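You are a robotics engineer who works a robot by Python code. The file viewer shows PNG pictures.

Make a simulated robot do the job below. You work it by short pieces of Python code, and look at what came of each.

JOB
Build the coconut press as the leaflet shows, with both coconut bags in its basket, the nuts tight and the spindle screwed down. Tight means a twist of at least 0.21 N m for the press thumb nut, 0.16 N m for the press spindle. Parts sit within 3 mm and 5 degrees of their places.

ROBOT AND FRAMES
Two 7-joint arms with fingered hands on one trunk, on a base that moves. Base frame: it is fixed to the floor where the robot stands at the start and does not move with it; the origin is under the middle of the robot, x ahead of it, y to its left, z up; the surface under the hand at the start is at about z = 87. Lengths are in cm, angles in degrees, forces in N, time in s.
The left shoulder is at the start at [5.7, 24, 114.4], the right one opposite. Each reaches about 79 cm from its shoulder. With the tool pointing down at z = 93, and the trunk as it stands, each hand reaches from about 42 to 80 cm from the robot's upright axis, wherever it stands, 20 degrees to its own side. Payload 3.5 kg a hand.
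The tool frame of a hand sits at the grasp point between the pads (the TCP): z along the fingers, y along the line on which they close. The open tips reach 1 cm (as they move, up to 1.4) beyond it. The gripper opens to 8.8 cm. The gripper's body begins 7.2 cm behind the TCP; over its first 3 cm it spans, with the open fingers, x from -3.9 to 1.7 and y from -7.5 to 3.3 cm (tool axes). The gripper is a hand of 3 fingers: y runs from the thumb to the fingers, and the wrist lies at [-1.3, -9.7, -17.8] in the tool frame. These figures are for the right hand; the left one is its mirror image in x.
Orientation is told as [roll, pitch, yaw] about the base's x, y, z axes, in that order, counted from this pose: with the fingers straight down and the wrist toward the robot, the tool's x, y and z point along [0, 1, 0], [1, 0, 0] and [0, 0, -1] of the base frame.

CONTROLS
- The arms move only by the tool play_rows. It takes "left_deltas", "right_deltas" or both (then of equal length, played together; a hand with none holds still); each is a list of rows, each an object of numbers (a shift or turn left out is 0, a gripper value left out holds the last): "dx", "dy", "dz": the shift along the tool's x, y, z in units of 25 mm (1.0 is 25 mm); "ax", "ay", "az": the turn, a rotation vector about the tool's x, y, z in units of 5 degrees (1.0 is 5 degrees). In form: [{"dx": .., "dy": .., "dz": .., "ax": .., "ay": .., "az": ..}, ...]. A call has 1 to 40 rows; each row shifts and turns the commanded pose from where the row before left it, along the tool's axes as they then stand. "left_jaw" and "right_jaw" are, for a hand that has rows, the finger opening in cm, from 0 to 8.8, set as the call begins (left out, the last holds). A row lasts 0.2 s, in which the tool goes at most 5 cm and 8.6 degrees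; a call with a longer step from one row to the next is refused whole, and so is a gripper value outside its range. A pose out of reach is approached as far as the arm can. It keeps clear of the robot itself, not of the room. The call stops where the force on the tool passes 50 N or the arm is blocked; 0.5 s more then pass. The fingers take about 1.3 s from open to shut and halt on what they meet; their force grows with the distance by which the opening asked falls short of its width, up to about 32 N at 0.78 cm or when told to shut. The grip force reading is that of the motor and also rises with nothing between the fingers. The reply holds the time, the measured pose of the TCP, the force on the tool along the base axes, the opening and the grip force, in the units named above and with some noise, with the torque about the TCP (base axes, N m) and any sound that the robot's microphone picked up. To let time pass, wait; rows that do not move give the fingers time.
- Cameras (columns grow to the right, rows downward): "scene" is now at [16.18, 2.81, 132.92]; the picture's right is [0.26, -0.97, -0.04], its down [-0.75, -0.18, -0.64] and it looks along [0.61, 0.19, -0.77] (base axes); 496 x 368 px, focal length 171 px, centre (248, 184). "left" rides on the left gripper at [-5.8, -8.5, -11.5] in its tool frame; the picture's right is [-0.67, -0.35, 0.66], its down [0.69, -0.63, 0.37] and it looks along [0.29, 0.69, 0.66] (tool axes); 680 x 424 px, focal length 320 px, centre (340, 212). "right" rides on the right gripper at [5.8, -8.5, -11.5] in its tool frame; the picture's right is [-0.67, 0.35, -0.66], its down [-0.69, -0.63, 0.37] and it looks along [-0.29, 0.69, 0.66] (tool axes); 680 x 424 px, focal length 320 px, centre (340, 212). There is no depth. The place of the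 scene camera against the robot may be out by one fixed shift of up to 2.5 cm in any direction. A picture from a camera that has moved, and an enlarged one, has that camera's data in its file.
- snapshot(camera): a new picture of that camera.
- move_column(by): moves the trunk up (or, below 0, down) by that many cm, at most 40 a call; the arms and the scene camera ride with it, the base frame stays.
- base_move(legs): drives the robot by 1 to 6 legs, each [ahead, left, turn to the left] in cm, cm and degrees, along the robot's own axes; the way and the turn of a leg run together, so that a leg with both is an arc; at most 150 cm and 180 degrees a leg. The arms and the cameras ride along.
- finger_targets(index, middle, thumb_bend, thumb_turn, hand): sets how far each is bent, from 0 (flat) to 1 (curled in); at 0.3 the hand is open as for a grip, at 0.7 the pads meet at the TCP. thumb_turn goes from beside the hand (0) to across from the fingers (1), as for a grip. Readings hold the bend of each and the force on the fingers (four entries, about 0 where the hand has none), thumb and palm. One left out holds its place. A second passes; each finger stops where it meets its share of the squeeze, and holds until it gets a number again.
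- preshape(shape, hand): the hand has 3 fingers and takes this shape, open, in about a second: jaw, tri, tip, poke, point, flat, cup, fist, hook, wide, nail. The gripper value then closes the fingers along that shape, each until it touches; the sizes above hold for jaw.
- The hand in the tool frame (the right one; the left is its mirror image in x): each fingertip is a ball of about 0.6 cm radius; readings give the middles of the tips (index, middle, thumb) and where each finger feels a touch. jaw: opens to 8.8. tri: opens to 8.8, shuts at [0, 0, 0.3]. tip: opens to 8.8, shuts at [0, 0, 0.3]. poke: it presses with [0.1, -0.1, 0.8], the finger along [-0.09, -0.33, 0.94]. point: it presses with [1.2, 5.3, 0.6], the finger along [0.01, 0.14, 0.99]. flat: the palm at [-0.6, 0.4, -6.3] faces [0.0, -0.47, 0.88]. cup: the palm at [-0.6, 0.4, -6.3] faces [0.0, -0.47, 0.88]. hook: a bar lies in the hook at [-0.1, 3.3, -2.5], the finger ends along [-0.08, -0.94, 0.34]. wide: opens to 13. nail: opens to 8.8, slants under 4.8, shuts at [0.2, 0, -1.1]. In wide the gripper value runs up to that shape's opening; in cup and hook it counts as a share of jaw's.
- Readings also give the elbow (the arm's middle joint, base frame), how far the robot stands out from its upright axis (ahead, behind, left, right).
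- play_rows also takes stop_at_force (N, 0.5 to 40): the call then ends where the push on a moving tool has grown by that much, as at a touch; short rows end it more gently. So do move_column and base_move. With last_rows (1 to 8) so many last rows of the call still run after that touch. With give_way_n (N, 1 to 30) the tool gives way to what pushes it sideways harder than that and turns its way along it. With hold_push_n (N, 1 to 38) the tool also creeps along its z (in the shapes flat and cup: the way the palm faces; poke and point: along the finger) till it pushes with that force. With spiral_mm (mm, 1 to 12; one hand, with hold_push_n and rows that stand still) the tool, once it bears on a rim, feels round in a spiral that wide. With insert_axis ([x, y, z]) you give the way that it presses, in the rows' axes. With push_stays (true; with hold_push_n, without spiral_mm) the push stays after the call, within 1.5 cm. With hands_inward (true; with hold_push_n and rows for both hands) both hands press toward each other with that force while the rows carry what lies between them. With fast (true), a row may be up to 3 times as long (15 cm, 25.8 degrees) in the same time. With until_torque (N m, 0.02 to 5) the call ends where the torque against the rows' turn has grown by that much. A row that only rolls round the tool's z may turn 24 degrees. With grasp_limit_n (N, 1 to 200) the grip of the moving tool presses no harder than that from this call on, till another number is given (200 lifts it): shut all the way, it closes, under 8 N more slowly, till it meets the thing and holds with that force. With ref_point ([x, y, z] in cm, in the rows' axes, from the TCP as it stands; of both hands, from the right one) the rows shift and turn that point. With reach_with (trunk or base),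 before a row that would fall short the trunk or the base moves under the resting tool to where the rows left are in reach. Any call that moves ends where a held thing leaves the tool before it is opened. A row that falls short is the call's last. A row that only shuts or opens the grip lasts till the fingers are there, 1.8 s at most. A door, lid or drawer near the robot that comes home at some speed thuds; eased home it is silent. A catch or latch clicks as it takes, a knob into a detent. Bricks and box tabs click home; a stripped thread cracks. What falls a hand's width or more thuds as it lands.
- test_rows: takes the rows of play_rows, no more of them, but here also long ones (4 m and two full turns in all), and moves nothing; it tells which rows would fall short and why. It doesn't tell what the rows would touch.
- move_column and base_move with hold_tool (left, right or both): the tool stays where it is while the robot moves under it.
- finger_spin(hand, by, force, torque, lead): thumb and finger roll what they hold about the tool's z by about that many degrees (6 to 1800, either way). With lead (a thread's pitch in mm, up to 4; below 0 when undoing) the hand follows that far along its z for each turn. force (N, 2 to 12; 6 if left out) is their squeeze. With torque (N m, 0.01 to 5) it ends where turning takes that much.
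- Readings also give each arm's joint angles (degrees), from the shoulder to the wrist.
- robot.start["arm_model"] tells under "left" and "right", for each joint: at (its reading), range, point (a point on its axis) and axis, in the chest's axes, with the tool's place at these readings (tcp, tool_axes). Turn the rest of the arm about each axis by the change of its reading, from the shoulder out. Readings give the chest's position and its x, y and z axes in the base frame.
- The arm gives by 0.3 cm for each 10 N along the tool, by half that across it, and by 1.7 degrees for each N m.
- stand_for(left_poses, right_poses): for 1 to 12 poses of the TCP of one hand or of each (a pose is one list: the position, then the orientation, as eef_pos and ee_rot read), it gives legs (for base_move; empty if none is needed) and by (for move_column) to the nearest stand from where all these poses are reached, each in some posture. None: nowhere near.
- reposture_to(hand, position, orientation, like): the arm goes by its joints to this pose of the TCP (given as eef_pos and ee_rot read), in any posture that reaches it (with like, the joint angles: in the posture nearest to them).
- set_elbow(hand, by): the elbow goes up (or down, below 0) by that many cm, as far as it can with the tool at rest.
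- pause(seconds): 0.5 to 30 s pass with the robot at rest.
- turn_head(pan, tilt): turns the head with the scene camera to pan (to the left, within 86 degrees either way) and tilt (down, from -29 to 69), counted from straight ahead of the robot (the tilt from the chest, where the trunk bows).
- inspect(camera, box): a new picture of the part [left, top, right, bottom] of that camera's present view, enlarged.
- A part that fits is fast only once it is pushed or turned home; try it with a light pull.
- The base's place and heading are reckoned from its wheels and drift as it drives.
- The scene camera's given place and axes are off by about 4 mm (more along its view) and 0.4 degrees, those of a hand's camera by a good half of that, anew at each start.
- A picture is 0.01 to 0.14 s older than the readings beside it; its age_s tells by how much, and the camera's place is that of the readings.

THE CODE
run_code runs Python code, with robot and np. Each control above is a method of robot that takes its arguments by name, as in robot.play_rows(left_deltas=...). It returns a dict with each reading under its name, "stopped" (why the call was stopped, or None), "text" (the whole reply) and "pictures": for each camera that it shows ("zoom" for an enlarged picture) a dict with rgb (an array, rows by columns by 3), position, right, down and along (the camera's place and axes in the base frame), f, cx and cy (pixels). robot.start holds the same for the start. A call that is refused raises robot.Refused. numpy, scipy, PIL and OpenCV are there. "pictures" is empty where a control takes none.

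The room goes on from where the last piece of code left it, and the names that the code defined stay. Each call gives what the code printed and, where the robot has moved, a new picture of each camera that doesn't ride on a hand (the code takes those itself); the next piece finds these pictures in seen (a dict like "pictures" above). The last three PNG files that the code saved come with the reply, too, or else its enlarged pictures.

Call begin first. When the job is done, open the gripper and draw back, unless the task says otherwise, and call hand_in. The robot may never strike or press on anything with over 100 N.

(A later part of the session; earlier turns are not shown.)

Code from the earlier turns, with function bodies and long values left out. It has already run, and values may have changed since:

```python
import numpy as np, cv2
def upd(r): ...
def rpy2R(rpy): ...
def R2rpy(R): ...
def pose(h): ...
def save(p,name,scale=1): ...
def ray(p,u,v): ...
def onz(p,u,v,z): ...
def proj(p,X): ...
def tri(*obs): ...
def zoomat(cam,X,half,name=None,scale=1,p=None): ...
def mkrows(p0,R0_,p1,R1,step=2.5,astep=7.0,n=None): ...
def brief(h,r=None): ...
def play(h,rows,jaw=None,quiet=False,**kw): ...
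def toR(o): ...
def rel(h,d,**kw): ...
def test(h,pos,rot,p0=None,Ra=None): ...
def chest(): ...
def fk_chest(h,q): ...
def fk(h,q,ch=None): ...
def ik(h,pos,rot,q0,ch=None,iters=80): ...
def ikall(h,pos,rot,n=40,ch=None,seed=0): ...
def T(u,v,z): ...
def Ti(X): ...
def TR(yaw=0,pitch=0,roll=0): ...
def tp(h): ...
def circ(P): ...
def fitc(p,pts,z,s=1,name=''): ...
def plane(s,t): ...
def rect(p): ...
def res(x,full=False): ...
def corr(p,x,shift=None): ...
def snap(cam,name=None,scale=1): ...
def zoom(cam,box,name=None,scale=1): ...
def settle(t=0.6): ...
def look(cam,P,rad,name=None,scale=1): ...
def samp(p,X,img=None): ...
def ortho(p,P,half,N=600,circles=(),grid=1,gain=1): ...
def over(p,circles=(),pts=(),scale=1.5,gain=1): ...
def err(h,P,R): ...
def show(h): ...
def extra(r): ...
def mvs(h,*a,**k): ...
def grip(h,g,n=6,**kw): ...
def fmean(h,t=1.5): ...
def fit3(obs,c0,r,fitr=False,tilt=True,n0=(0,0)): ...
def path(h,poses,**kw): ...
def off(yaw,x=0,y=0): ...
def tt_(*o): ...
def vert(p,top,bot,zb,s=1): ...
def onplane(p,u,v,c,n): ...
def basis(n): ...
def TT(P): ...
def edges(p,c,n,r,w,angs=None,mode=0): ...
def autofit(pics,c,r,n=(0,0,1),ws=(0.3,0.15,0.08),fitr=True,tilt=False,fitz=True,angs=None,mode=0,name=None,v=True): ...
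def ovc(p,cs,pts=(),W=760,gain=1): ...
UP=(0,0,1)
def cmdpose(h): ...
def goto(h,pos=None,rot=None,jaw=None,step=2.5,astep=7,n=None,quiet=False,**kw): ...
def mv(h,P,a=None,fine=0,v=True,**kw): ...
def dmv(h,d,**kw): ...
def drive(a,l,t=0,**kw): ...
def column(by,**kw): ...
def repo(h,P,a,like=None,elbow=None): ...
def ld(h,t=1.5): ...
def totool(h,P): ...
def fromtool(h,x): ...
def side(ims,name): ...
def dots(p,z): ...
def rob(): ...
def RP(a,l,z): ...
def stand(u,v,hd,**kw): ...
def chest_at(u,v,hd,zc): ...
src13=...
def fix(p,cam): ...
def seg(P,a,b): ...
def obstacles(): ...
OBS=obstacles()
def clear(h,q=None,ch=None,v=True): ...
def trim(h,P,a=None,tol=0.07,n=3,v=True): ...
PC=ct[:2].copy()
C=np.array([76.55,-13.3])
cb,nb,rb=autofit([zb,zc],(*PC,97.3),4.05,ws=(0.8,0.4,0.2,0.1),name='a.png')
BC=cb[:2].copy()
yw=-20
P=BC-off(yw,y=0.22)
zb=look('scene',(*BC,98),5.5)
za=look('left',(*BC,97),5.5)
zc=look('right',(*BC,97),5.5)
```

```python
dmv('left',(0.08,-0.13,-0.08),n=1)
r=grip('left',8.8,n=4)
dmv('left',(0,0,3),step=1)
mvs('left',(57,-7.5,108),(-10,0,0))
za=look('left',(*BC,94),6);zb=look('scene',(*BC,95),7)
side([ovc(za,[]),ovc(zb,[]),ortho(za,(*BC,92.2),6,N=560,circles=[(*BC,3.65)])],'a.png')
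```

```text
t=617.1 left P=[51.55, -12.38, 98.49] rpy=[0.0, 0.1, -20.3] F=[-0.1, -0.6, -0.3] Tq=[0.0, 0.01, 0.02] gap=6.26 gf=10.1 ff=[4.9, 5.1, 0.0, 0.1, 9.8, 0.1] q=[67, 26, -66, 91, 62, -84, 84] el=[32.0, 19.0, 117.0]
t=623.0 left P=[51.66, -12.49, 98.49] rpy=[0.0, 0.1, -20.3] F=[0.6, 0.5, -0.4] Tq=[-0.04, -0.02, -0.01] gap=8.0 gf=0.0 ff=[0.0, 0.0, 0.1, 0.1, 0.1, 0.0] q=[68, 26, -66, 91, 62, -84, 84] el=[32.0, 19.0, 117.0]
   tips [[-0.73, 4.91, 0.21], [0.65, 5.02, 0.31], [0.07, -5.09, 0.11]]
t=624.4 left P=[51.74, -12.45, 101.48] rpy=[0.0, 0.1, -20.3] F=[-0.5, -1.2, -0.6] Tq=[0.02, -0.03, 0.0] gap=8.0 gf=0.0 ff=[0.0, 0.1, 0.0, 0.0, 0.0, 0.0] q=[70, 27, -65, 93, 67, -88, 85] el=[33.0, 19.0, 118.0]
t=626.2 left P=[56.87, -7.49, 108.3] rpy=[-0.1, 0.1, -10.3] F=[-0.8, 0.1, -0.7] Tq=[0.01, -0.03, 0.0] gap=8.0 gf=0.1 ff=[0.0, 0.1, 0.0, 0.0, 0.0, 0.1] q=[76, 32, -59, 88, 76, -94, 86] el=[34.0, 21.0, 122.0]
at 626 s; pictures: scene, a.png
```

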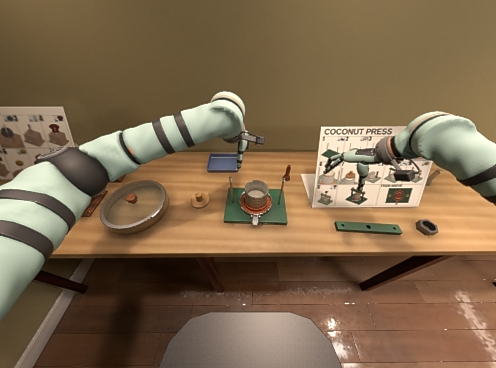

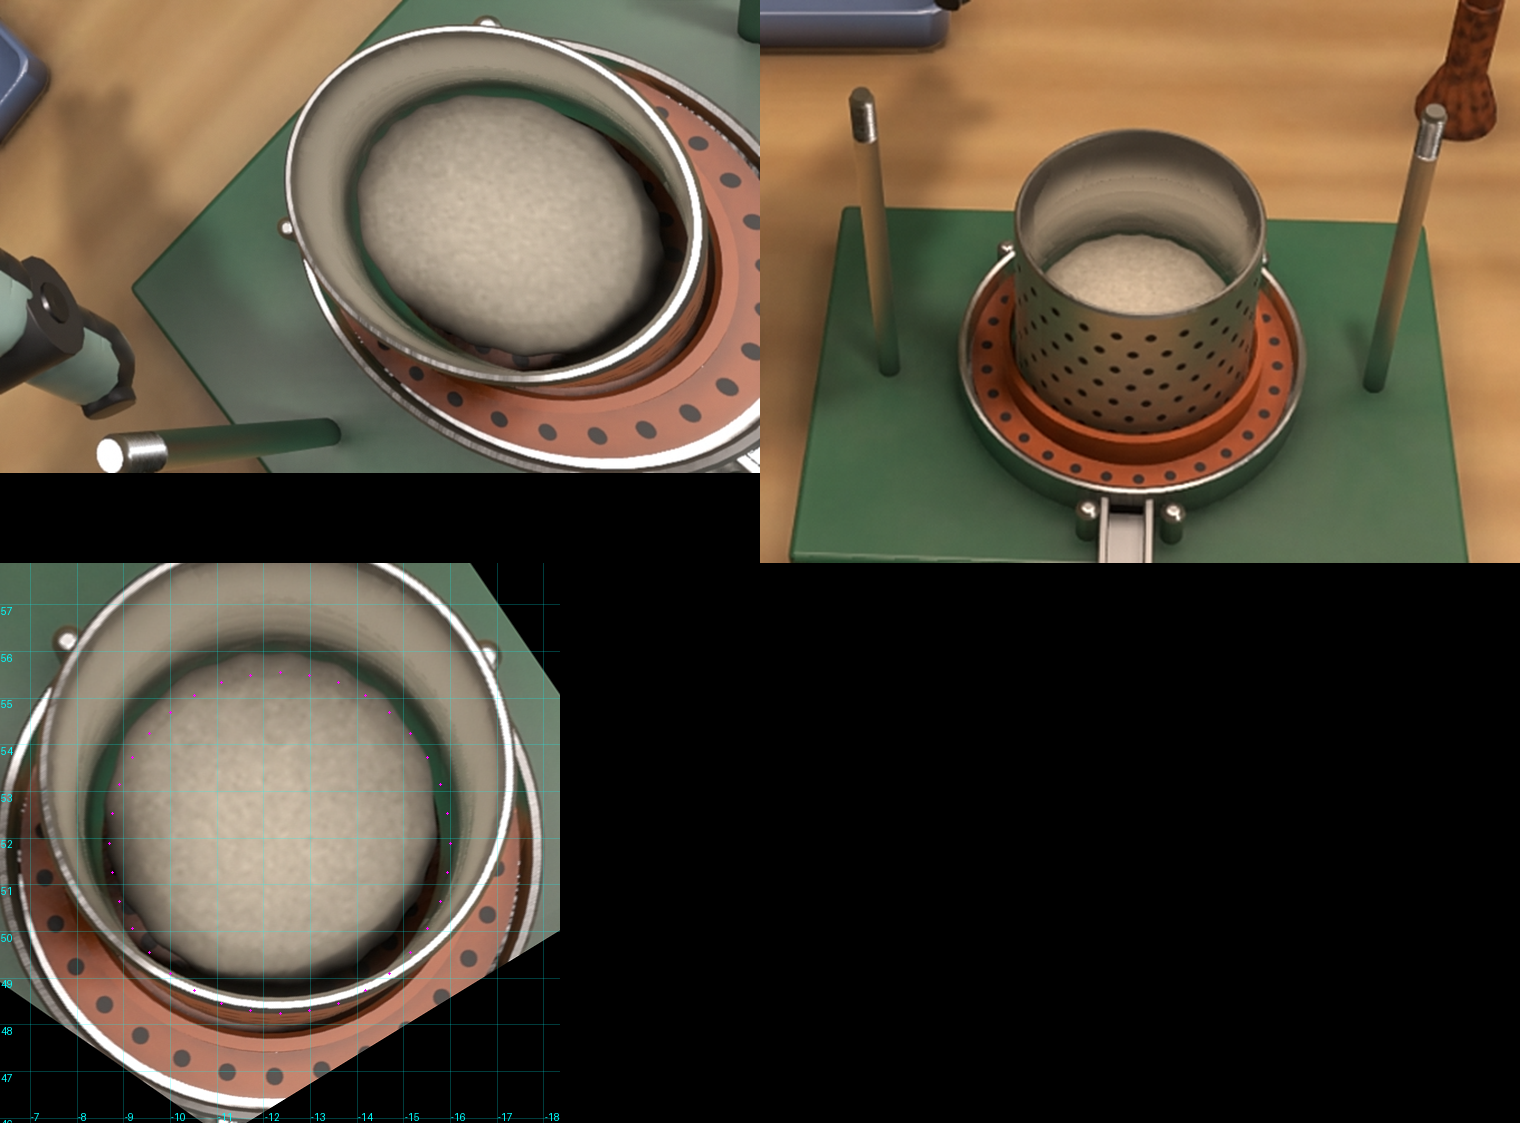

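```python
src15=r'''
def camto(h,Pc,a,**kw):
    R=TR(*np.atleast_1d(a));sx=1 if h=='right' else -1
    return mv(h,np.array(Pc,float)-Ti(R@np.array([sx*5.8,-8.5,-11.5])),R,**kw)
'''
open('/workdir/lib.py','a').write(src15); exec(src15)
camto('left',(*BC,124),(-20,18,0));clear('left')
za=look('left',(*BC,94),6.5)
print(Ti(za['position']))
cb,_,rb=autofit([za,look('scene',(*BC,95),7),look('right',(*BC,96),7)],(*BC,97.35),4.02,ws=(0.3,0.15,0.08))
cg,_,rg=autofit([za],(52.3,-12.2,91.6),3.6,fitz=False,ws=(0.4,0.25,0.15))
side([ortho(za,(*BC,91.6),7.5,N=750,circles=[(*cg[:2],rg)],gain=1.3),ortho(za,(*BC,97.35),7.5,N=750,circles=[(*cb[:2],rb)])],'a.png')
```

```text
t=629.8 left P=[58.12, -8.4, 110.68] rpy=[0.3, 18.2, -20.0] F=[0.6, 0.3, -0.3] Tq=[-0.01, 0.01, 0.03] gap=8.0 gf=0.1 ff=[0.1, 0.0, 0.1, 0.0, 0.0, 0.0] q=[86, 22, -56, 60, 99, -102, 63] el=[35.0, 14.0, 126.0]
   clear [(14.9, 'hand', 'rods'), (17.3, 'wrist', 'rods'), (21.0, 'cam', 'rods'), (21.4, 'camarm', 'rods')]
[ 51.41287527 -12.58569776 124.41734839]
fit c [ 52.22 -12.25  97.37] n [0. 0. 1.] dia 8.17 inl 159 / 241
fit c [ 52.4  -12.12  91.6 ] n [0. 0. 1.] dia 7.21 inl 69 / 90
at 630 s; pictures: scene, a.png
```

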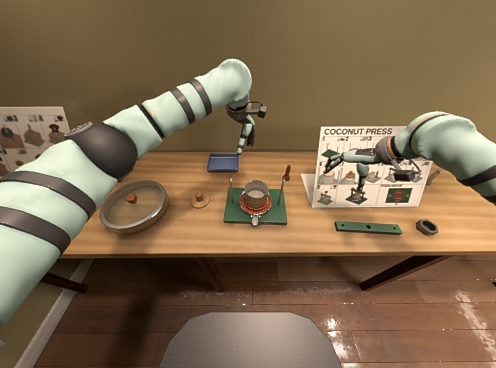

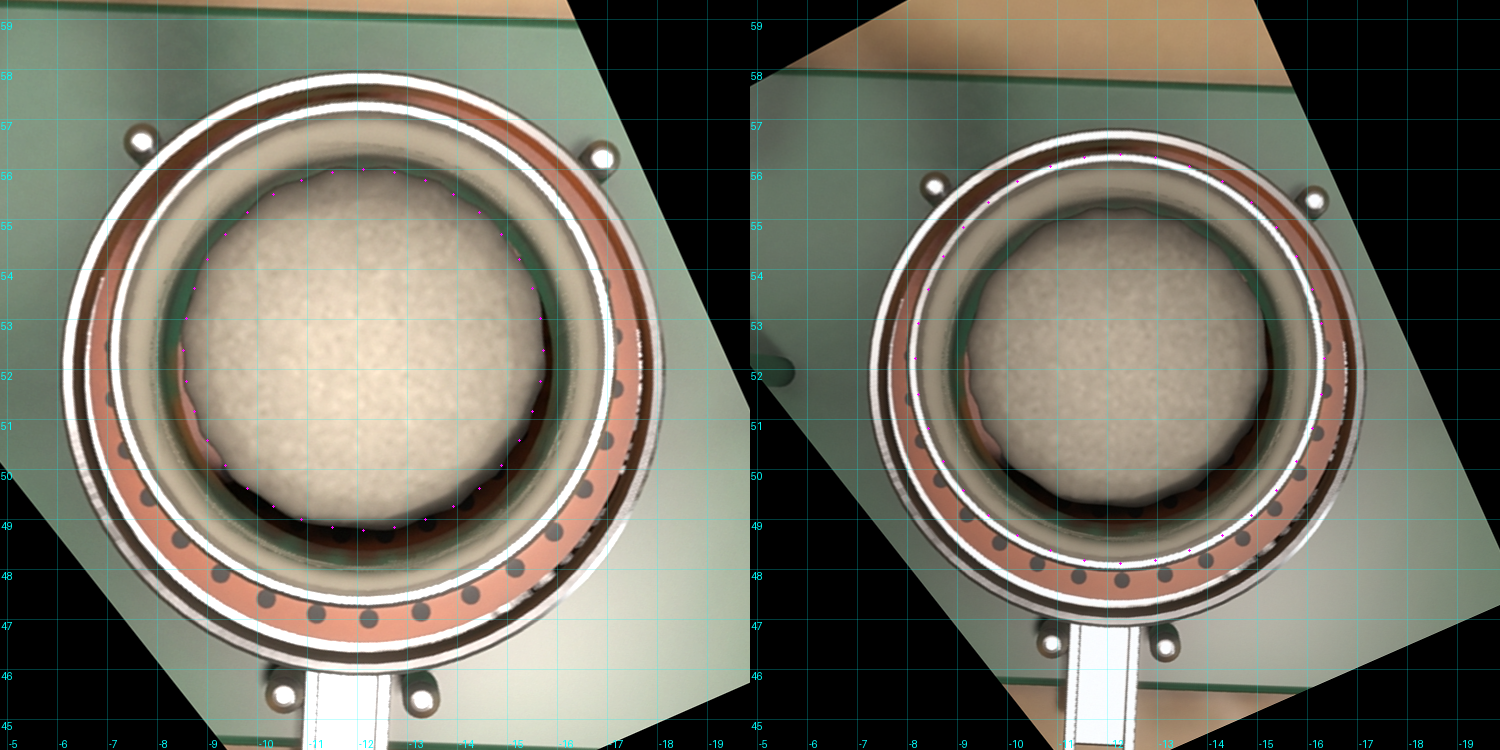

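```python
def pins(p,guess,hd=-2.5,z=90.45):
    "centre of the press from the four pin highlights seen from above"
    out=[]
    g=cv2.cvtColor(p['rgb'],cv2.COLOR_RGB2GRAY).astype(np.float32)
    for a in (45,-45,167.8,192.2):
        c=np.array(guess)+off(hd+a,y=6.78);d=np.linspace(-.6,.6,61);VV,UU=np.meshgrid(c[1]+d,c[0]+d)
        im=samp(p,TT(np.stack([UU,VV,0*UU+z],-1)),g)
        rr=np.hypot(*np.meshgrid(d[15:46],d[15:46]));t=np.where(rr<0.15,1.,-0.4*(rr<0.3)).astype(np.float32)
        cc=cv2.matchTemplate(im,t,cv2.TM_CCOEFF_NORMED);i,j=np.unravel_index(cc.argmax(),cc.shape)
        out.append((UU[i+15,j+15],VV[i+15,j+15]))
    c,r,e=circ(out);print('pins c',c.round(2),'r',round(r,2),'err',round(e,2));return c
PC=pins(za,(51.8,-12.13))
upd(robot.preshape(shape='wide',hand='left'))
grip('left',9.7,n=3)
C=cb[:2].copy();yw=-3
P=C+off(yw,x=-0.1)
mvs('left',(*P,104),yw)
mvs('left',(*P,100),yw);trim('left',(*P,99.5),yw,tol=0.08);clear('left')
mv('left',(*P,96.8),yw,step=0.3,stop_at_force=3)
grip('left',0,grasp_limit_n=10,n=6)
ld('left',0.5)
def chk():
    zb=look('scene',(*PC,94),8);zc=look('right',(*PC,95),7);za=look('left',(*PC,94),7)
    side([ovc(p,[((*PC,97.35),UP,4.08),((*PC,91.1),UP,4.5),((*PC,90.6),UP,6.05)]) for p in (za,zb,zc)],'a.png')
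chk()
```

```text
pins c [ 51.81 -12.11] r 6.74 err 0.0
t=634.6 left P=[58.11, -8.37, 110.68] rpy=[0.2, 18.1, -20.0] F=[-0.3, -0.4, -1.1] Tq=[0.04, 0.01, -0.01] gap=9.54 gf=0.0 ff=[0.0, 0.0, 0.0, 0.0, 0.0, 0.1] q=[86, 22, -56, 60, 99, -102, 63] el=[35.0, 14.0, 126.0]
   tips [[-0.51, 5.38, 0.0], [0.87, 5.41, 0.13], [0.0, -5.5, -0.14]]
t=636.3 left P=[52.1, -12.47, 104.26] rpy=[0.3, 0.0, -3.0] F=[-0.4, -1.0, -0.1] Tq=[0.01, -0.0, -0.02] gap=9.54 gf=0.1 ff=[0.0, 0.1, 0.0, 0.1, 0.0, 0.1] q=[77, 25, -68, 92, 74, -102, 109] el=[34.0, 17.0, 122.0]
t=637.7 left P=[52.18, -12.38, 100.21] rpy=[0.3, 0.0, -3.0] F=[-0.1, 0.6, -0.8] Tq=[-0.06, 0.02, 0.02] gap=9.54 gf=0.1 ff=[0.0, 0.1, 0.0, 0.0, 0.0, 0.1] q=[74, 24, -70, 90, 68, -97, 108] el=[34.0, 17.0, 119.0]
t=641.0 left P=[52.3, -12.41, 99.41] rpy=[0.3, 0.0, -3.0] F=[0.7, -0.4, 0.8] Tq=[0.01, 0.02, 0.0] gap=9.54 gf=0.1 ff=[0.0, 0.1, 0.0, 0.0, 0.1, 0.1] q=[73, 23, -71, 89, 66, -96, 107] el=[34.0, 17.0, 119.0]
   clear [(6.4, 'hand', 'rods'), (7.7, 'wrist', 'rods'), (10.0, 'cam', 'rods'), (12.3, 'camarm', 'rods')]
t=643.9 left P=[52.16, -12.24, 96.81] rpy=[0.3, 0.0, -3.0] F=[0.4, 0.1, 0.1] Tq=[0.03, -0.04, 0.02] gap=9.54 gf=0.1 ff=[0.0, 0.0, 0.1, 0.1, 0.1, 0.0] q=[70, 22, -72, 87, 62, -93, 107] el=[33.0, 17.0, 117.0]
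t=645.7 left P=[52.08, -12.25, 96.89] rpy=[0.2, 0.1, -3.0] F=[-2.0, 0.0, 4.4] Tq=[-0.0, 0.05, 0.06] gap=8.38 gf=5.1 ff=[4.2, 1.5, 0.0, 0.0, 8.1, 0.0] q=[71, 22, -72, 87, 63, -93, 106] el=[33.0, 17.0, 117.0]
   tips [[-0.43, 4.98, 0.25], [0.9, 4.57, 0.39], [0.03, -4.79, 0.21]]
meanF [-1.61 -0.31  3.92] Tq [0.03 0.04 0.01] ff [4.2, 1.6, 0.0, 0.0, 8.0, 0.0] touch [[-0.46, 4.15, -0.75], [0.84, 4.16, 0.41], [-0.01, -4.16, -0.74]]
at 646 s; pictures: scene, a.png
```

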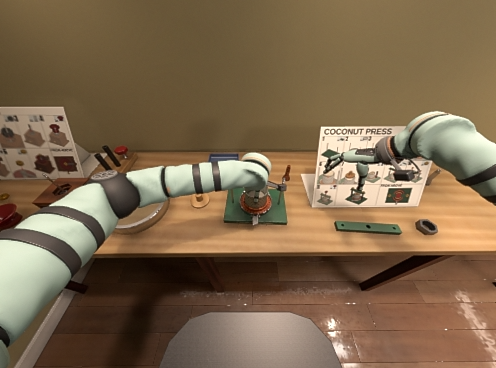

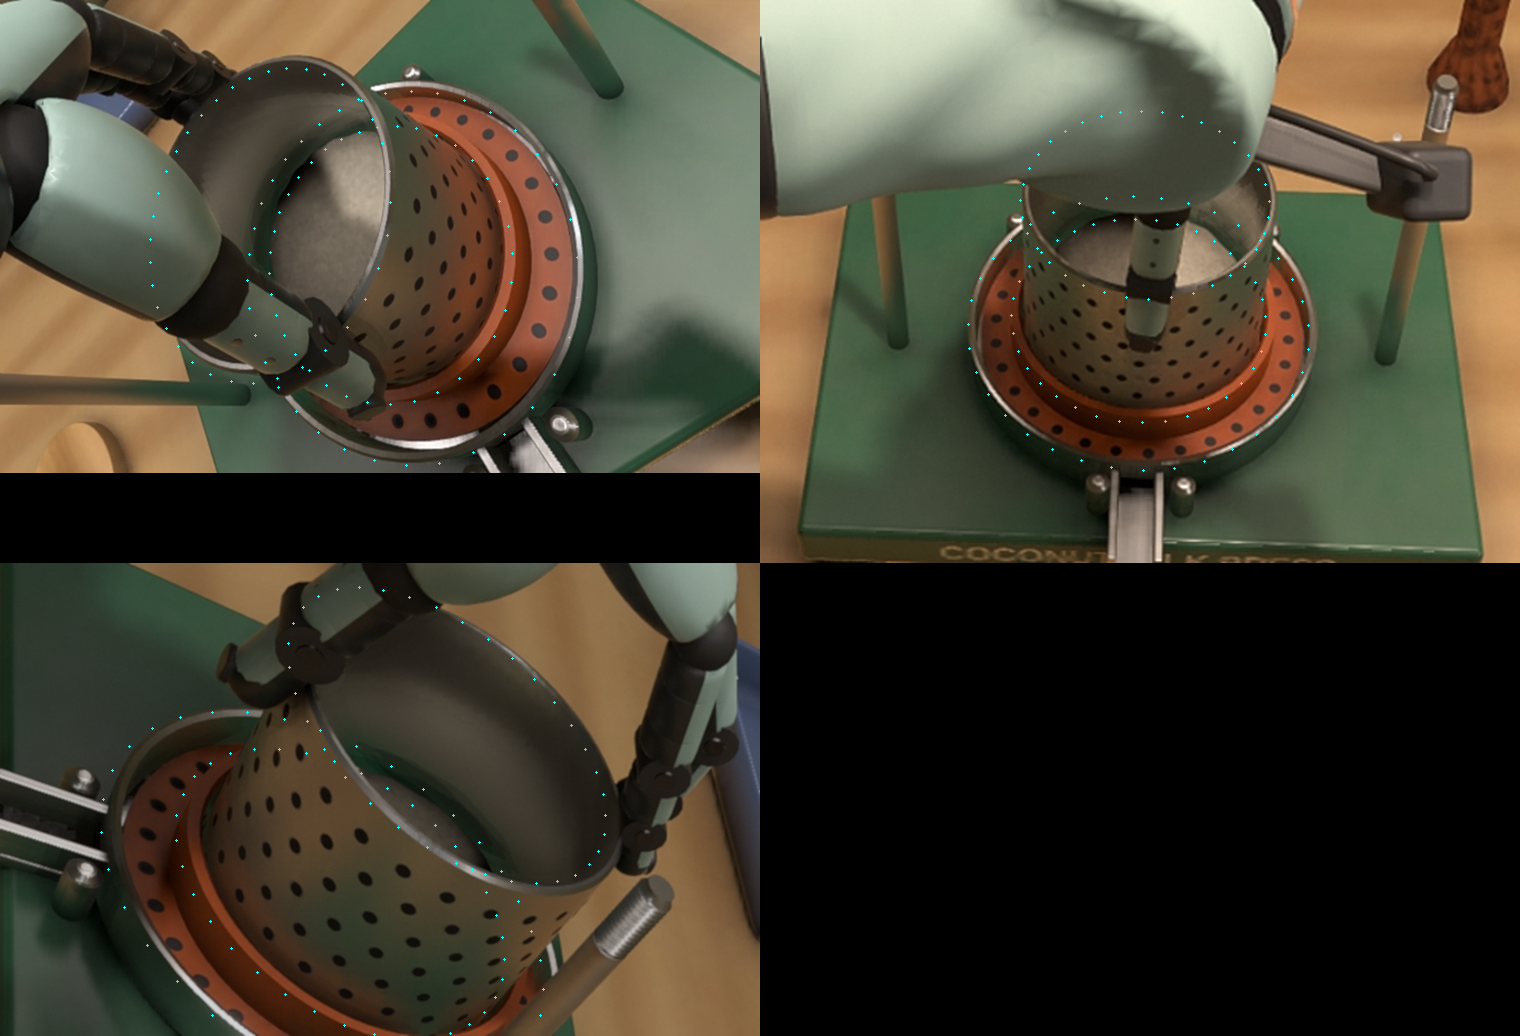

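```python
P0=tp('left')[0]
dmv('left',(0,0,0.25),n=1);ld('left',0.5)
dmv('left',(-0.42,0.08,0),n=3);ld('left',0.5)
print(tp('left')[0]-P0)
dmv('left',(0,0,-0.4),step=0.1,stop_at_force=3);ld('left',0.5)
grip('left',9.7,n=4)
dmv('left',(0,0,4),step=0.8)
mvs('left',(54,-10,108),(-10,0,0))
def topview(zb_=91.6,name='a.png'):
    global PC
    camto('left',(*PC,124),(-20,18,0),v=False)
    za=look('left',(*PC,94),6.8)
    PC=pins(za,PC)
    cb,_,rb=autofit([za],(*PC,97.35),4.08,fitz=False,ws=(0.45,0.2,0.1))
    ct,_,rt=autofit([za],(*PC,90.6),6.15,fitz=False,ws=(0.2,0.1))
    cg,_,rg=autofit([za],(*PC,zb_),3.6,fitz=False,ws=(0.45,0.25,0.15))
    print('cam',Ti(za['position']).round(2),'offsets basket',(cb[:2]-PC).round(2),'tray',(ct[:2]-PC).round(2),'inner',(cg[:2]-PC).round(2))
    side([ortho(za,(*PC,zb_),7.5,N=750,circles=[(*cg[:2],rg)],gain=1.3),ortho(za,(*PC,97.35),7.5,N=750,circles=[(*cb[:2],rb)])],name)
    return za
za=topview()
```

```text
t=649.6 left P=[52.27, -12.28, 96.9] rpy=[0.3, 0.2, -2.9] F=[-0.7, -0.4, -1.4] Tq=[0.0, 0.04, 0.03] gap=8.12 gf=9.5 ff=[6.4, 4.1, 0.0, 0.1, 11.7, 0.1] q=[71, 22, -72, 87, 63, -93, 106] el=[33.0, 17.0, 118.0]
meanF [-1.45  0.46 -1.38] Tq [-0.01  0.09  0.03] ff [6.4, 4.0, 0.0, 0.0, 11.7, 0.0] touch [[-0.5, 4.33, -0.57], [0.88, 4.28, 0.22], [-0.02, -3.99, -0.62]]
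t=651.7 left P=[51.84, -12.27, 97.11] rpy=[0.3, 0.0, -3.0] F=[0.7, 0.6, 1.1] Tq=[-0.02, 0.02, -0.03] gap=8.38 gf=9.8 ff=[9.1, 4.0, 0.0, 0.1, 11.2, 0.0] q=[70, 23, -72, 89, 63, -94, 107] el=[33.0, 17.0, 117.0]
meanF [ 1.79 -0.22  1.12] Tq [-0.04  0.01 -0.07] ff [9.3, 3.9, 0.0, 0.0, 11.2, 0.1] touch [[-0.45, 4.35, -0.47], [0.85, 4.23, 0.44], [-0.05, -4.16, -0.52]]
[-0.24 -0.02  0.22]
   !! stopped in row 3 (left hand): the force on the tool changed by as much as was asked; the commanded pose now lies on the row's line, as far along as the tool got
t=653.8 left P=[51.83, -12.03, 97.13] rpy=[0.3, 0.2, -2.9] F=[-0.2, -0.2, 0.0] Tq=[-0.03, 0.06, -0.01] gap=8.26 gf=10.5 ff=[6.7, 4.5, 0.0, 0.0, 11.4, 0.0] q=[70, 23, -72, 88, 63, -94, 107] el=[33.0, 17.0, 118.0]
meanF [-0.46  0.2  -0.15] Tq [0.03 0.07 0.  ] ff [6.6, 4.4, 0.0, 0.1, 11.5, 0.0] touch [[-0.48, 4.34, -0.63], [0.77, 4.33, 0.34], [-0.04, -3.97, -0.55]]
t=656.2 left P=[51.84, -12.03, 97.15] rpy=[0.3, 0.0, -2.8] F=[0.7, -0.1, 0.7] Tq=[-0.03, -0.02, -0.03] gap=9.86 gf=0.2 ff=[0.0, 0.1, 0.0, 0.1, 0.0, 0.0] q=[70, 23, -72, 88, 63, -94, 107] el=[33.0, 17.0, 118.0]
   tips [[-0.49, 5.33, -0.16], [0.89, 5.42, 0.09], [0.0, -5.44, -0.05]]
t=658.2 left P=[51.95, -12.1, 100.93] rpy=[0.3, 0.0, -2.8] F=[-0.4, -0.0, -0.1] Tq=[0.02, 0.02, -0.01] gap=9.86 gf=0.0 ff=[0.1, 0.0, 0.0, 0.1, 0.0, 0.0] q=[74, 24, -69, 91, 69, -99, 108] el=[34.0, 17.0, 119.0]
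t=659.8 left P=[53.95, -10.14, 107.88] rpy=[-0.5, 0.1, -10.3] F=[-0.5, -0.4, 0.4] Tq=[0.02, -0.02, 0.01] gap=9.86 gf=0.1 ff=[0.0, 0.0, 0.0, 0.0, 0.0, 0.0] q=[78, 31, -63, 93, 77, -96, 94] el=[34.0, 20.0, 123.0]
pins c [ 52.03 -12.18] r 6.74 err 0.0
fit c [ 51.98 -12.04  97.35] n [0. 0. 1.] dia 8.29 inl 90 / 90
fit c [ 52.03 -12.18  90.6 ] n [0. 0. 1.] dia 12.21 inl 55 / 83
fit c [ 52.18 -12.27  91.6 ] n [0. 0. 1.] dia 7.64 inl 34 / 81
cam [ 51.65 -12.39 124.14] offsets basket [-0.05  0.15] tray [0. 0.] inner [ 0.15 -0.08]
at 661 s; pictures: scene, a.png
```

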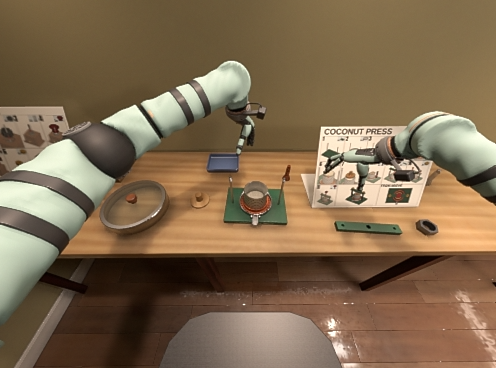

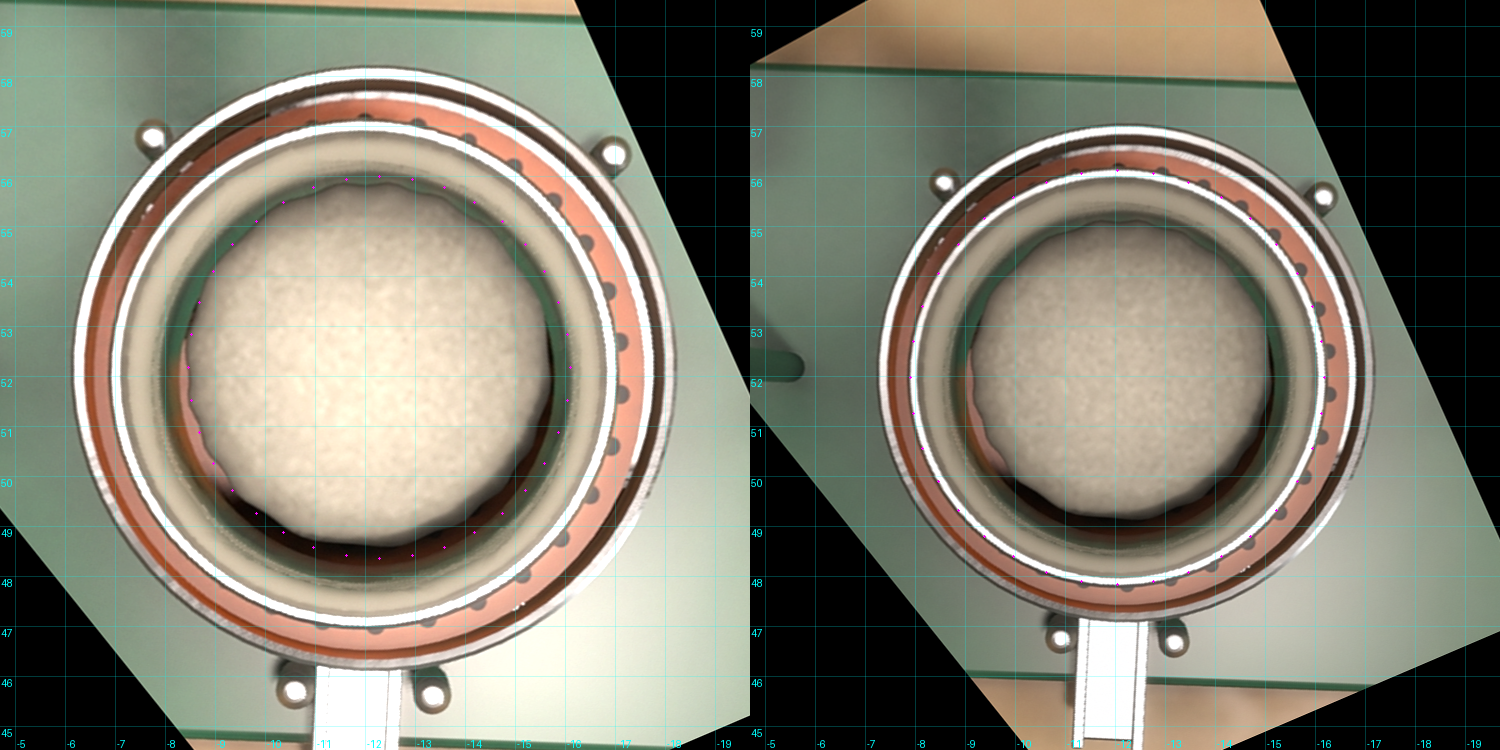

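```python
mvs('left',(50,8,122),(-5,0,0))
upd(robot.preshape(shape='jaw',hand='left'))
mvs('left',RP(42,28,128),(5,0,0))
mvs('right',(46,-36,126),(10,0,0))
upd(robot.preshape(shape='tri',hand='right'))
for st in [(7,-92,35,126),(8,-95,45,126),(8,-90,25,126)]:
  for P_,y in [((77,-85.5,88.9),40),((80.8,-72.9,88),55)]:
    ch=chest_at(*st);o=ikall('right',T(*P_),TR(y),ch=ch,n=12);print(st,P_,[(x[0],x[1],Ti(x[2]).round(0).tolist(),clear('right',x[1],ch,v=False)[:2]) for x in o[:1]])
stand(7,-92,35)
upd(robot.turn_head(pan=-28,tilt=42))
show('left');show('right')
snap('scene','a.png',2)
```

```text
t=666.7 left P=[50.11, 7.95, 121.84] rpy=[0.0, 0.2, -5.2] F=[-0.7, 0.4, -0.4] Tq=[-0.01, -0.02, 0.02] gap=9.86 gf=0.1 ff=[0.1, 0.1, 0.0, 0.0, 0.0, 0.0] q=[82, 65, -52, 112, 104, -104, 91] el=[27.0, 34.0, 132.0]
t=670.0 left P=[42.87, 18.43, 127.82] rpy=[-0.4, 0.0, 4.9] F=[-0.6, -0.7, 0.1] Tq=[-0.03, 0.03, -0.06] gap=8.22 gf=0.0 ff=[0.1, 0.0, 0.0, 0.1, 0.0, 0.0] q=[83, 90, -46, 122, 120, -106, 92] el=[16.0, 40.0, 136.0]
t=672.7 right P=[45.88, -36.3, 125.98] rpy=[0.0, -0.7, 9.8] F=[-0.1, 0.7, 0.3] Tq=[0.01, -0.01, 0.0] gap=8.09 gf=0.1 ff=[0.0, 0.0, 0.1, 0.0, 0.0, 0.1] q=[71, 82, -35, 116, 115, -102, 74] el=[19.0, -59.0, 132.0]
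(7, -92, 35, 126) (77, -85.5, 88.9) [(52.0, [68.0, 55.0, -95.0, 62.0, 85.0, -26.0, 38.0], [54.0, -111.0, 122.0], [(4.2, 'cam', 'cones'), (5.9, 'hand', 'table')])]
(7, -92, 35, 126) (80.8, -72.9, 88) []
(8, -95, 45, 126) (77, -85.5, 88.9) [(52.0, [64.0, 68.0, -95.0, 75.0, 66.0, -27.0, 61.0], [58.0, -112.0, 123.0], [(4.1, 'cam', 'cones'), (6.0, 'camarm', 'cones')])]
(8, -95, 45, 126) (80.8, -72.9, 88) []
(8, -90, 25, 126) (77, -85.5, 88.9) [(48.0, [67.0, 41.0, -81.0, 50.0, 89.0, -35.0, 23.0], [51.0, -111.0, 118.0], [(5.3, 'cam', 'cones'), (5.5, 'hand', 'wall')])]
(8, -90, 25, 126) (80.8, -72.9, 88) []
robot (array([  7.97382192, -91.29107658]), 35.5) stop None
t=683.9 left P=[25.99, -43.96, 127.72] rpy=[-0.4, 0.0, 40.1] F=[-0.4, 0.3, 0.2] Tq=[-0.03, 0.04, 0.02] gap=8.22 gf=0.0 ff=[0.0, 0.1, 0.1, 0.0, 0.1, 0.1] q=[83, 90, -46, 122, 120, -106, 92] el=[-8.0, -41.0, 136.0]
t=683.9 right P=[60.01, -86.98, 126.06] rpy=[0.0, -0.6, 45.0] F=[-0.1, -0.3, 0.3] Tq=[-0.02, 0.02, 0.0] gap=8.08 gf=0.0 ff=[0.0, 0.1, 0.1, 0.0, 0.0, 0.0] q=[71, 82, -35, 116, 115, -102, 74] el=[52.0, -121.0, 132.0]
at 684 s; pictures: scene, a.png
```

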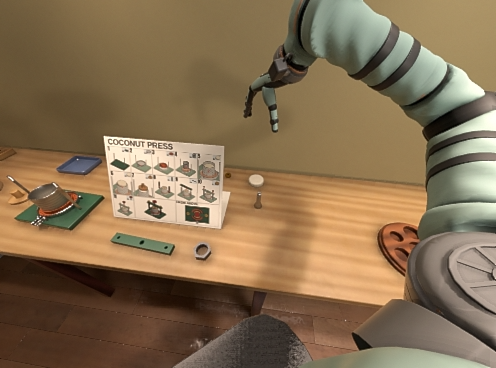

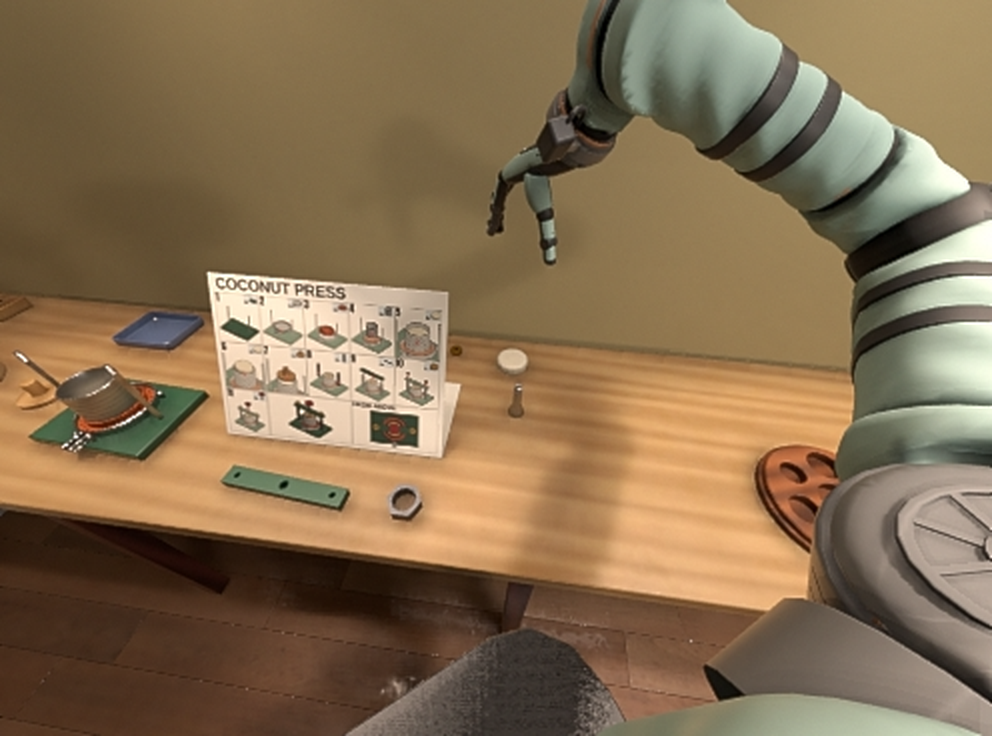

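```python
mvs('right',(70,-96,120),(40,0,0));clear('right')
mvs('right',(75,-95,108),(40,0,0));clear('right')
pr=snap('right','b.png',1.5)
za=look('right',(77,-86,88.5),5.5);zb=look('scene',(77,-86,88.5),5.5)
side([ortho(p,(77,-86,88.6),5.5,N=600) for p in (za,zb)],'a.png')
zs=look('scene',(68,-80,95),16,'c.png',2)
print(Ti(za['position']),Ti(zb['position']))
```

```text
t=688.6 right P=[70.0, -95.94, 120.16] rpy=[-0.1, -0.1, 40.1] F=[-0.1, 0.4, -0.7] Tq=[-0.01, 0.03, 0.02] gap=8.08 gf=0.0 ff=[0.0, 0.1, 0.0, 0.0, 0.1, 0.1] q=[48, 92, -28, 105, 109, -82, 48] el=[48.0, -127.0, 131.0]
   clear [(13.4, 'hand', 'wall'), (15.8, 'wrist', 'wall'), (19.5, 'fore', 'wall'), (21.2, 'camarm', 'wall')]
t=690.7 right P=[75.05, -94.88, 107.73] rpy=[-0.1, -0.1, 40.1] F=[0.2, -0.6, 0.0] Tq=[0.03, -0.0, -0.03] gap=8.08 gf=0.1 ff=[0.0, 0.0, 0.0, 0.1, 0.0, 0.0] q=[40, 79, -32, 94, 92, -70, 38] el=[50.0, -124.0, 124.0]
   clear [(8.2, 'hand', 'wall'), (10.7, 'wrist', 'wall'), (14.3, 'fore', 'wall'), (16.1, 'camarm', 'wall')]
[ 64.41000214 -95.87228544 119.10131903] [ 19.60444964 -88.67636937 143.54751145]
at 692 s; pictures: scene, b.png, a.png, c.png
```

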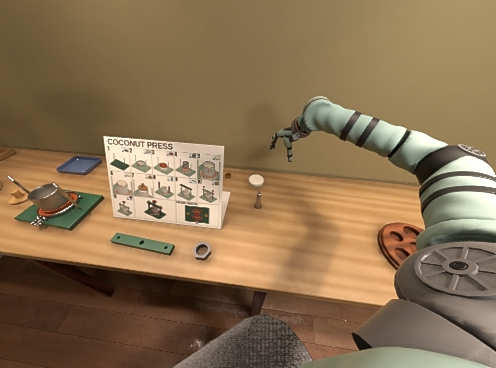

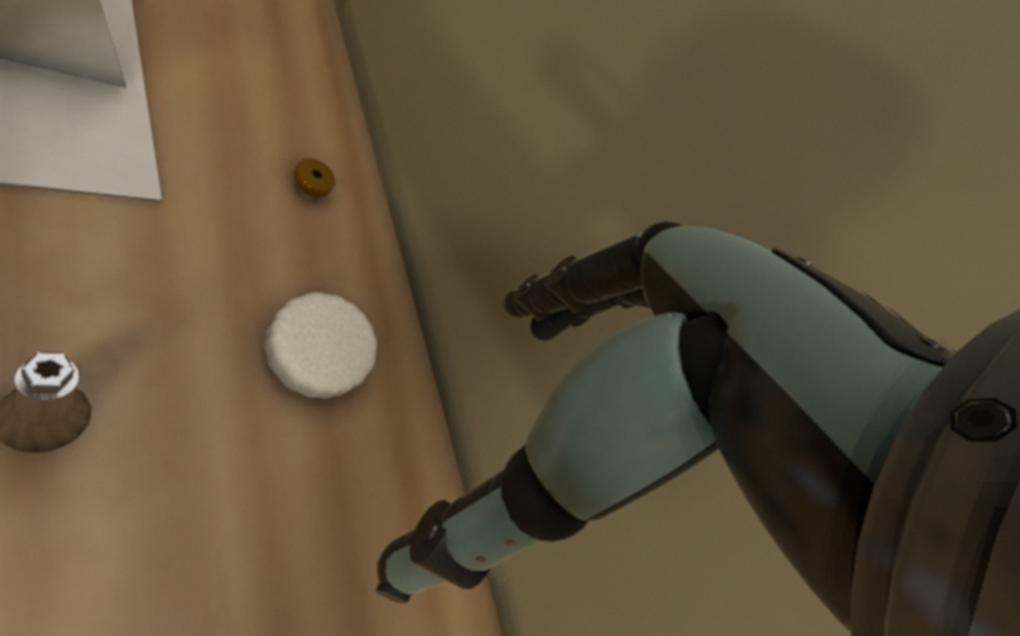

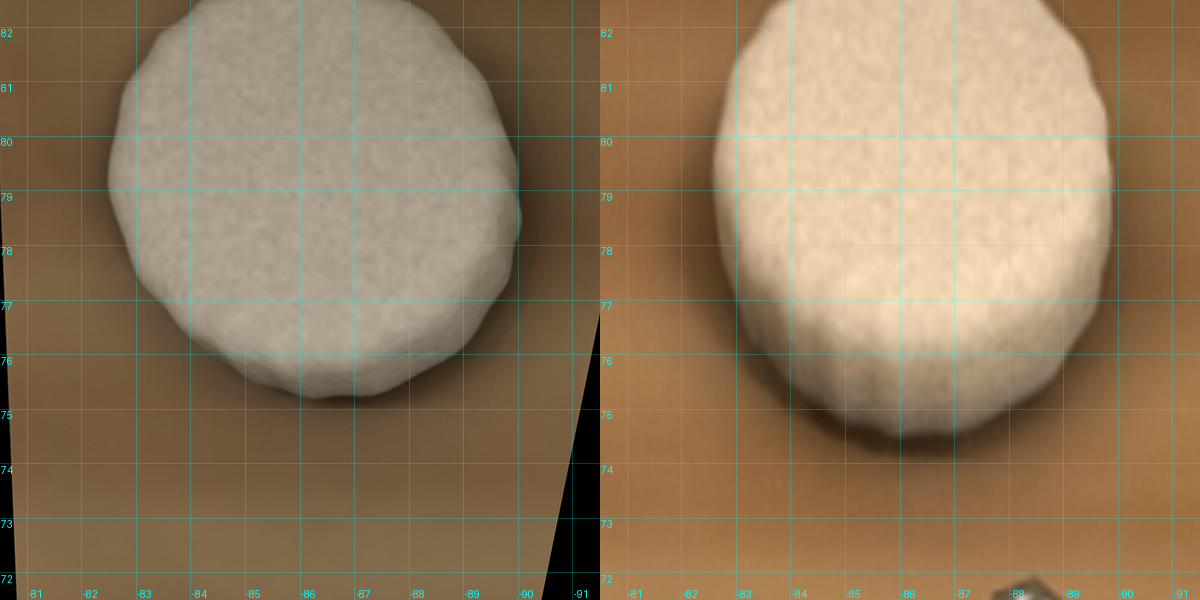

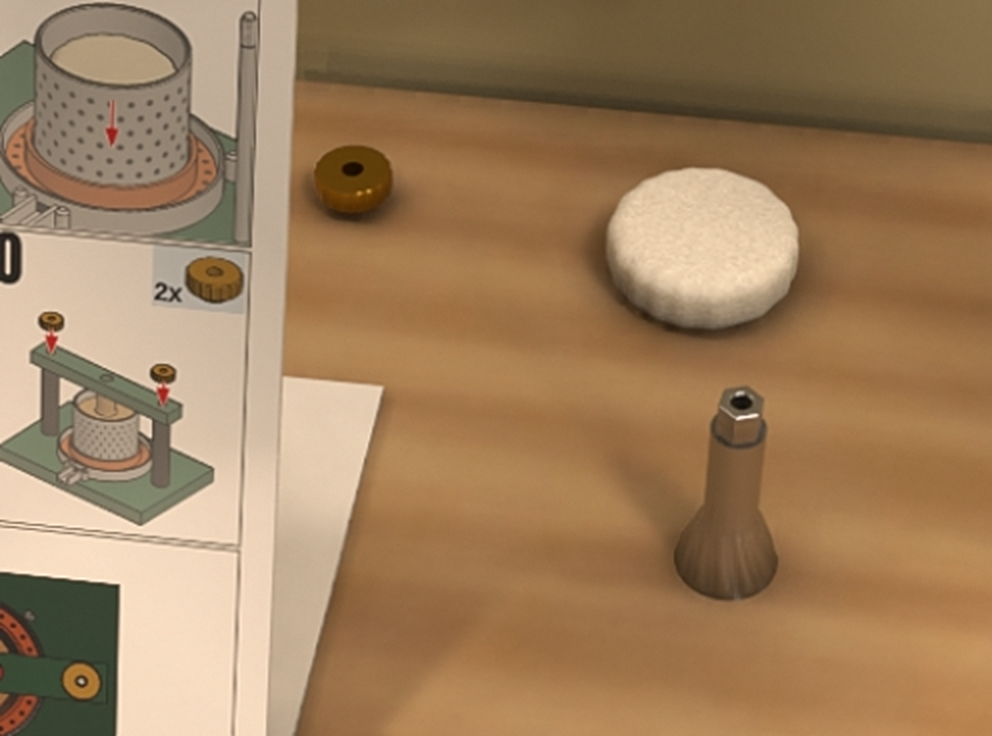

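```python
print('foot',tt_((pr,161,199,1.5),(zs,383,386,2)),'nut2',tt_((pr,317,174,1.5),(zs,353,168,2)),'cone',tt_((pr,47,369,1.5),(zs,741,401,2)),'strut',Ti(onz(pr,125/1.5,87/1.5,87.1)).round(1),'wall',Ti(onz(zs,300,107/2,87)).round(1),Ti(onz(pr,415/1.5,300/1.5,87)).round(1))
ps=snap('scene');print('leaf FR',Ti(onz(ps,443/2,458/2,87)).round(1),'FL',Ti(onz(ps,227/2,433/2,87)).round(1))
src16=r'''
WALL=[87.5]
def setobs(du,dv):
    global OBS
    OBS={k:v+np.array([du,dv,0]) for k,v in obstacles().items()};WALL[0]=87.5+du
'''
open('/workdir/lib.py','a').write(src16); exec(src16)
exec(src13.replace('87.5-max','WALL[0]-max'))
for y in (30,40,50):
    o=ikall('right',T(79.15,-86.3,88.9),TR(y),n=12);print(y,[(x[0],x[1],Ti(x[2]).round(0).tolist(),clear('right',x[1],v=False)[:2]) for x in o[:1]])
```

```text
foot (array([ 71.17, -75.47,  87.38]), [0.01, 0.01]) nut2 (array([ 81.39, -72.3 ,  88.57]), [0.04, 0.04]) cone (array([ 65.21, -88.39,  94.94]), [0.02, 0.02]) strut [ 70.1 -67.   87.1] wall [ 88.6 -81.2  87. ] [ 88.6 -82.5  87. ]
leaf FR [ 52.4 -75.8  87. ] FL [ 52. -33.  87.]
30 [(59.0, [62.0, 55.0, -82.0, 61.0, 73.0, -36.0, 53.0], [54.0, -111.0, 120.0], [(3.5, 'hand', 'wall'), (6.2, 'cam', 'cones')])]
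40 [(50.0, [38.0, 27.0, 2.0, 57.0, 50.0, -69.0, 7.0], [47.0, -107.0, 107.0], [(4.0, 'hand', 'wall'), (5.0, 'cam', 'cones')])]
50 [(50.0, [40.0, 28.0, 4.0, 52.0, 58.0, -71.0, -7.0], [48.0, -106.0, 107.0], [(4.0, 'hand', 'wall'), (4.9, 'cam', 'cones')])]
at 694 s; pictures: none, as the robot has not moved
```

```python
setobs(0.7,0.7)
grip('right',8.8,n=3)
C=np.array([79.15,-86.28]);yw=40
mvs('right',(79,-89,103),yw);clear('right')
mvs('right',(*C,93),yw,step=1.5);clear('right')
trim('right',(*C,92.5),yw,tol=0.15,n=2)
za=look('right',(*C,89),6);zb=look('scene',(*C,89),7);side([ortho(za,(*C,88.6),6,circles=[(*C,3.6)]),ovc(zb,[])],'b.png')
mv('right',(*C,88.95),yw,step=0.3,stop_at_force=3);clear('right')
grip('right',0,grasp_limit_n=10,n=6)
ld('right',0.5)
dmv('right',(0,0,2.5),step=0.4)
ld('right',1)
za=look('right',(*C,91),6);zb=look('scene',(*C,91),7);side([ovc(za,[]),ovc(zb,[])],'a.png')
```

```text
t=696.4 right P=[74.99, -94.91, 107.9] rpy=[-0.1, -0.1, 40.1] F=[-0.2, -1.0, 0.6] Tq=[0.04, 0.03, 0.01] gap=8.08 gf=0.1 ff=[0.0, 0.1, 0.0, 0.1, 0.0, 0.0] q=[40, 79, -32, 94, 92, -70, 38] el=[50.0, -124.0, 124.0]
   tips [[0.69, 4.79, 0.3], [-0.7, 4.93, 0.25], [0.05, -4.98, 0.07]]
t=698.3 right P=[78.98, -88.72, 103.02] rpy=[-0.1, -0.1, 40.1] F=[0.1, -0.0, 0.7] Tq=[-0.02, -0.02, 0.01] gap=8.08 gf=0.1 ff=[0.0, 0.0, 0.1, 0.1, 0.1, 0.0] q=[48, 63, -37, 77, 84, -68, 34] el=[52.0, -117.0, 120.0]
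   clear [(5.0, 'hand', 'wall'), (7.5, 'wrist', 'wall'), (11.1, 'fore', 'wall'), (12.2, 'cam', 'leaflet')]
t=700.7 right P=[78.94, -86.37, 93.04] rpy=[0.1, -0.1, 40.1] F=[-0.1, 0.0, 0.1] Tq=[-0.02, -0.0, 0.01] gap=8.08 gf=0.0 ff=[0.1, 0.1, 0.0, 0.1, 0.0, 0.0] q=[46, 52, -40, 65, 73, -57, 27] el=[52.0, -114.0, 115.0]
   clear [(4.9, 'hand', 'wall'), (7.3, 'wrist', 'wall'), (8.5, 'cam', 'cones'), (10.2, 'cam', 'leaflet')]
t=703.0 right P=[79.18, -86.35, 92.35] rpy=[0.1, -0.1, 40.1] F=[-0.5, 0.3, -0.2] Tq=[-0.0, 0.02, -0.05] gap=8.08 gf=0.0 ff=[0.0, 0.1, 0.1, 0.0, 0.0, 0.1] q=[45, 51, -40, 65, 73, -56, 27] el=[52.0, -113.0, 114.0]
t=707.1 right P=[79.19, -86.32, 88.87] rpy=[0.1, -0.1, 40.1] F=[0.2, -0.4, -0.3] Tq=[-0.01, -0.02, -0.01] gap=8.08 gf=0.0 ff=[0.1, 0.0, 0.0, 0.0, 0.0, 0.0] q=[44, 48, -40, 59, 71, -51, 22] el=[51.0, -112.0, 113.0]
   clear [(4.6, 'cam', 'cones'), (4.8, 'hand', 'wall'), (6.5, 'camarm', 'cones'), (6.5, 'hand', 'table')]
t=709.2 right P=[79.2, -86.31, 88.9] rpy=[0.0, -0.1, 40.0] F=[0.7, 0.3, 0.8] Tq=[0.03, -0.0, 0.0] gap=6.99 gf=10.3 ff=[2.6, 6.3, 0.1, 0.0, 8.4, 0.0] q=[44, 48, -40, 59, 71, -51, 22] el=[51.0, -112.0, 113.0]
   tips [[0.7, 4.39, 0.39], [-0.81, 4.33, 0.38], [-0.01, -3.61, 0.31]]
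meanF [ 0.56 -0.14  0.86] Tq [ 0.04 -0.03 -0.01] ff [2.5, 6.3, 0.0, 0.1, 8.3, 0.0] touch [[0.72, 3.82, -0.18], [-0.7, 3.93, 0.35], [0.03, -3.2, 0.34]]
t=712.0 right P=[79.24, -86.12, 91.48] rpy=[-0.1, 0.0, 40.2] F=[-0.4, -0.6, -0.3] Tq=[-0.01, 0.01, 0.02] gap=7.0 gf=10.0 ff=[2.3, 6.0, 0.0, 0.0, 8.4, 0.1] q=[45, 50, -40, 63, 72, -54, 26] el=[51.0, -113.0, 114.0]
meanF [-0.42 -0.13 -0.82] Tq [-0.01  0.   -0.04] ff [2.3, 6.2, 0.0, 0.1, 8.4, 0.0] touch [[0.66, 3.78, -0.03], [-0.73, 3.85, 0.4], [-0.02, -3.22, 0.37]]
at 713 s; pictures: scene, b.png, a.png
```

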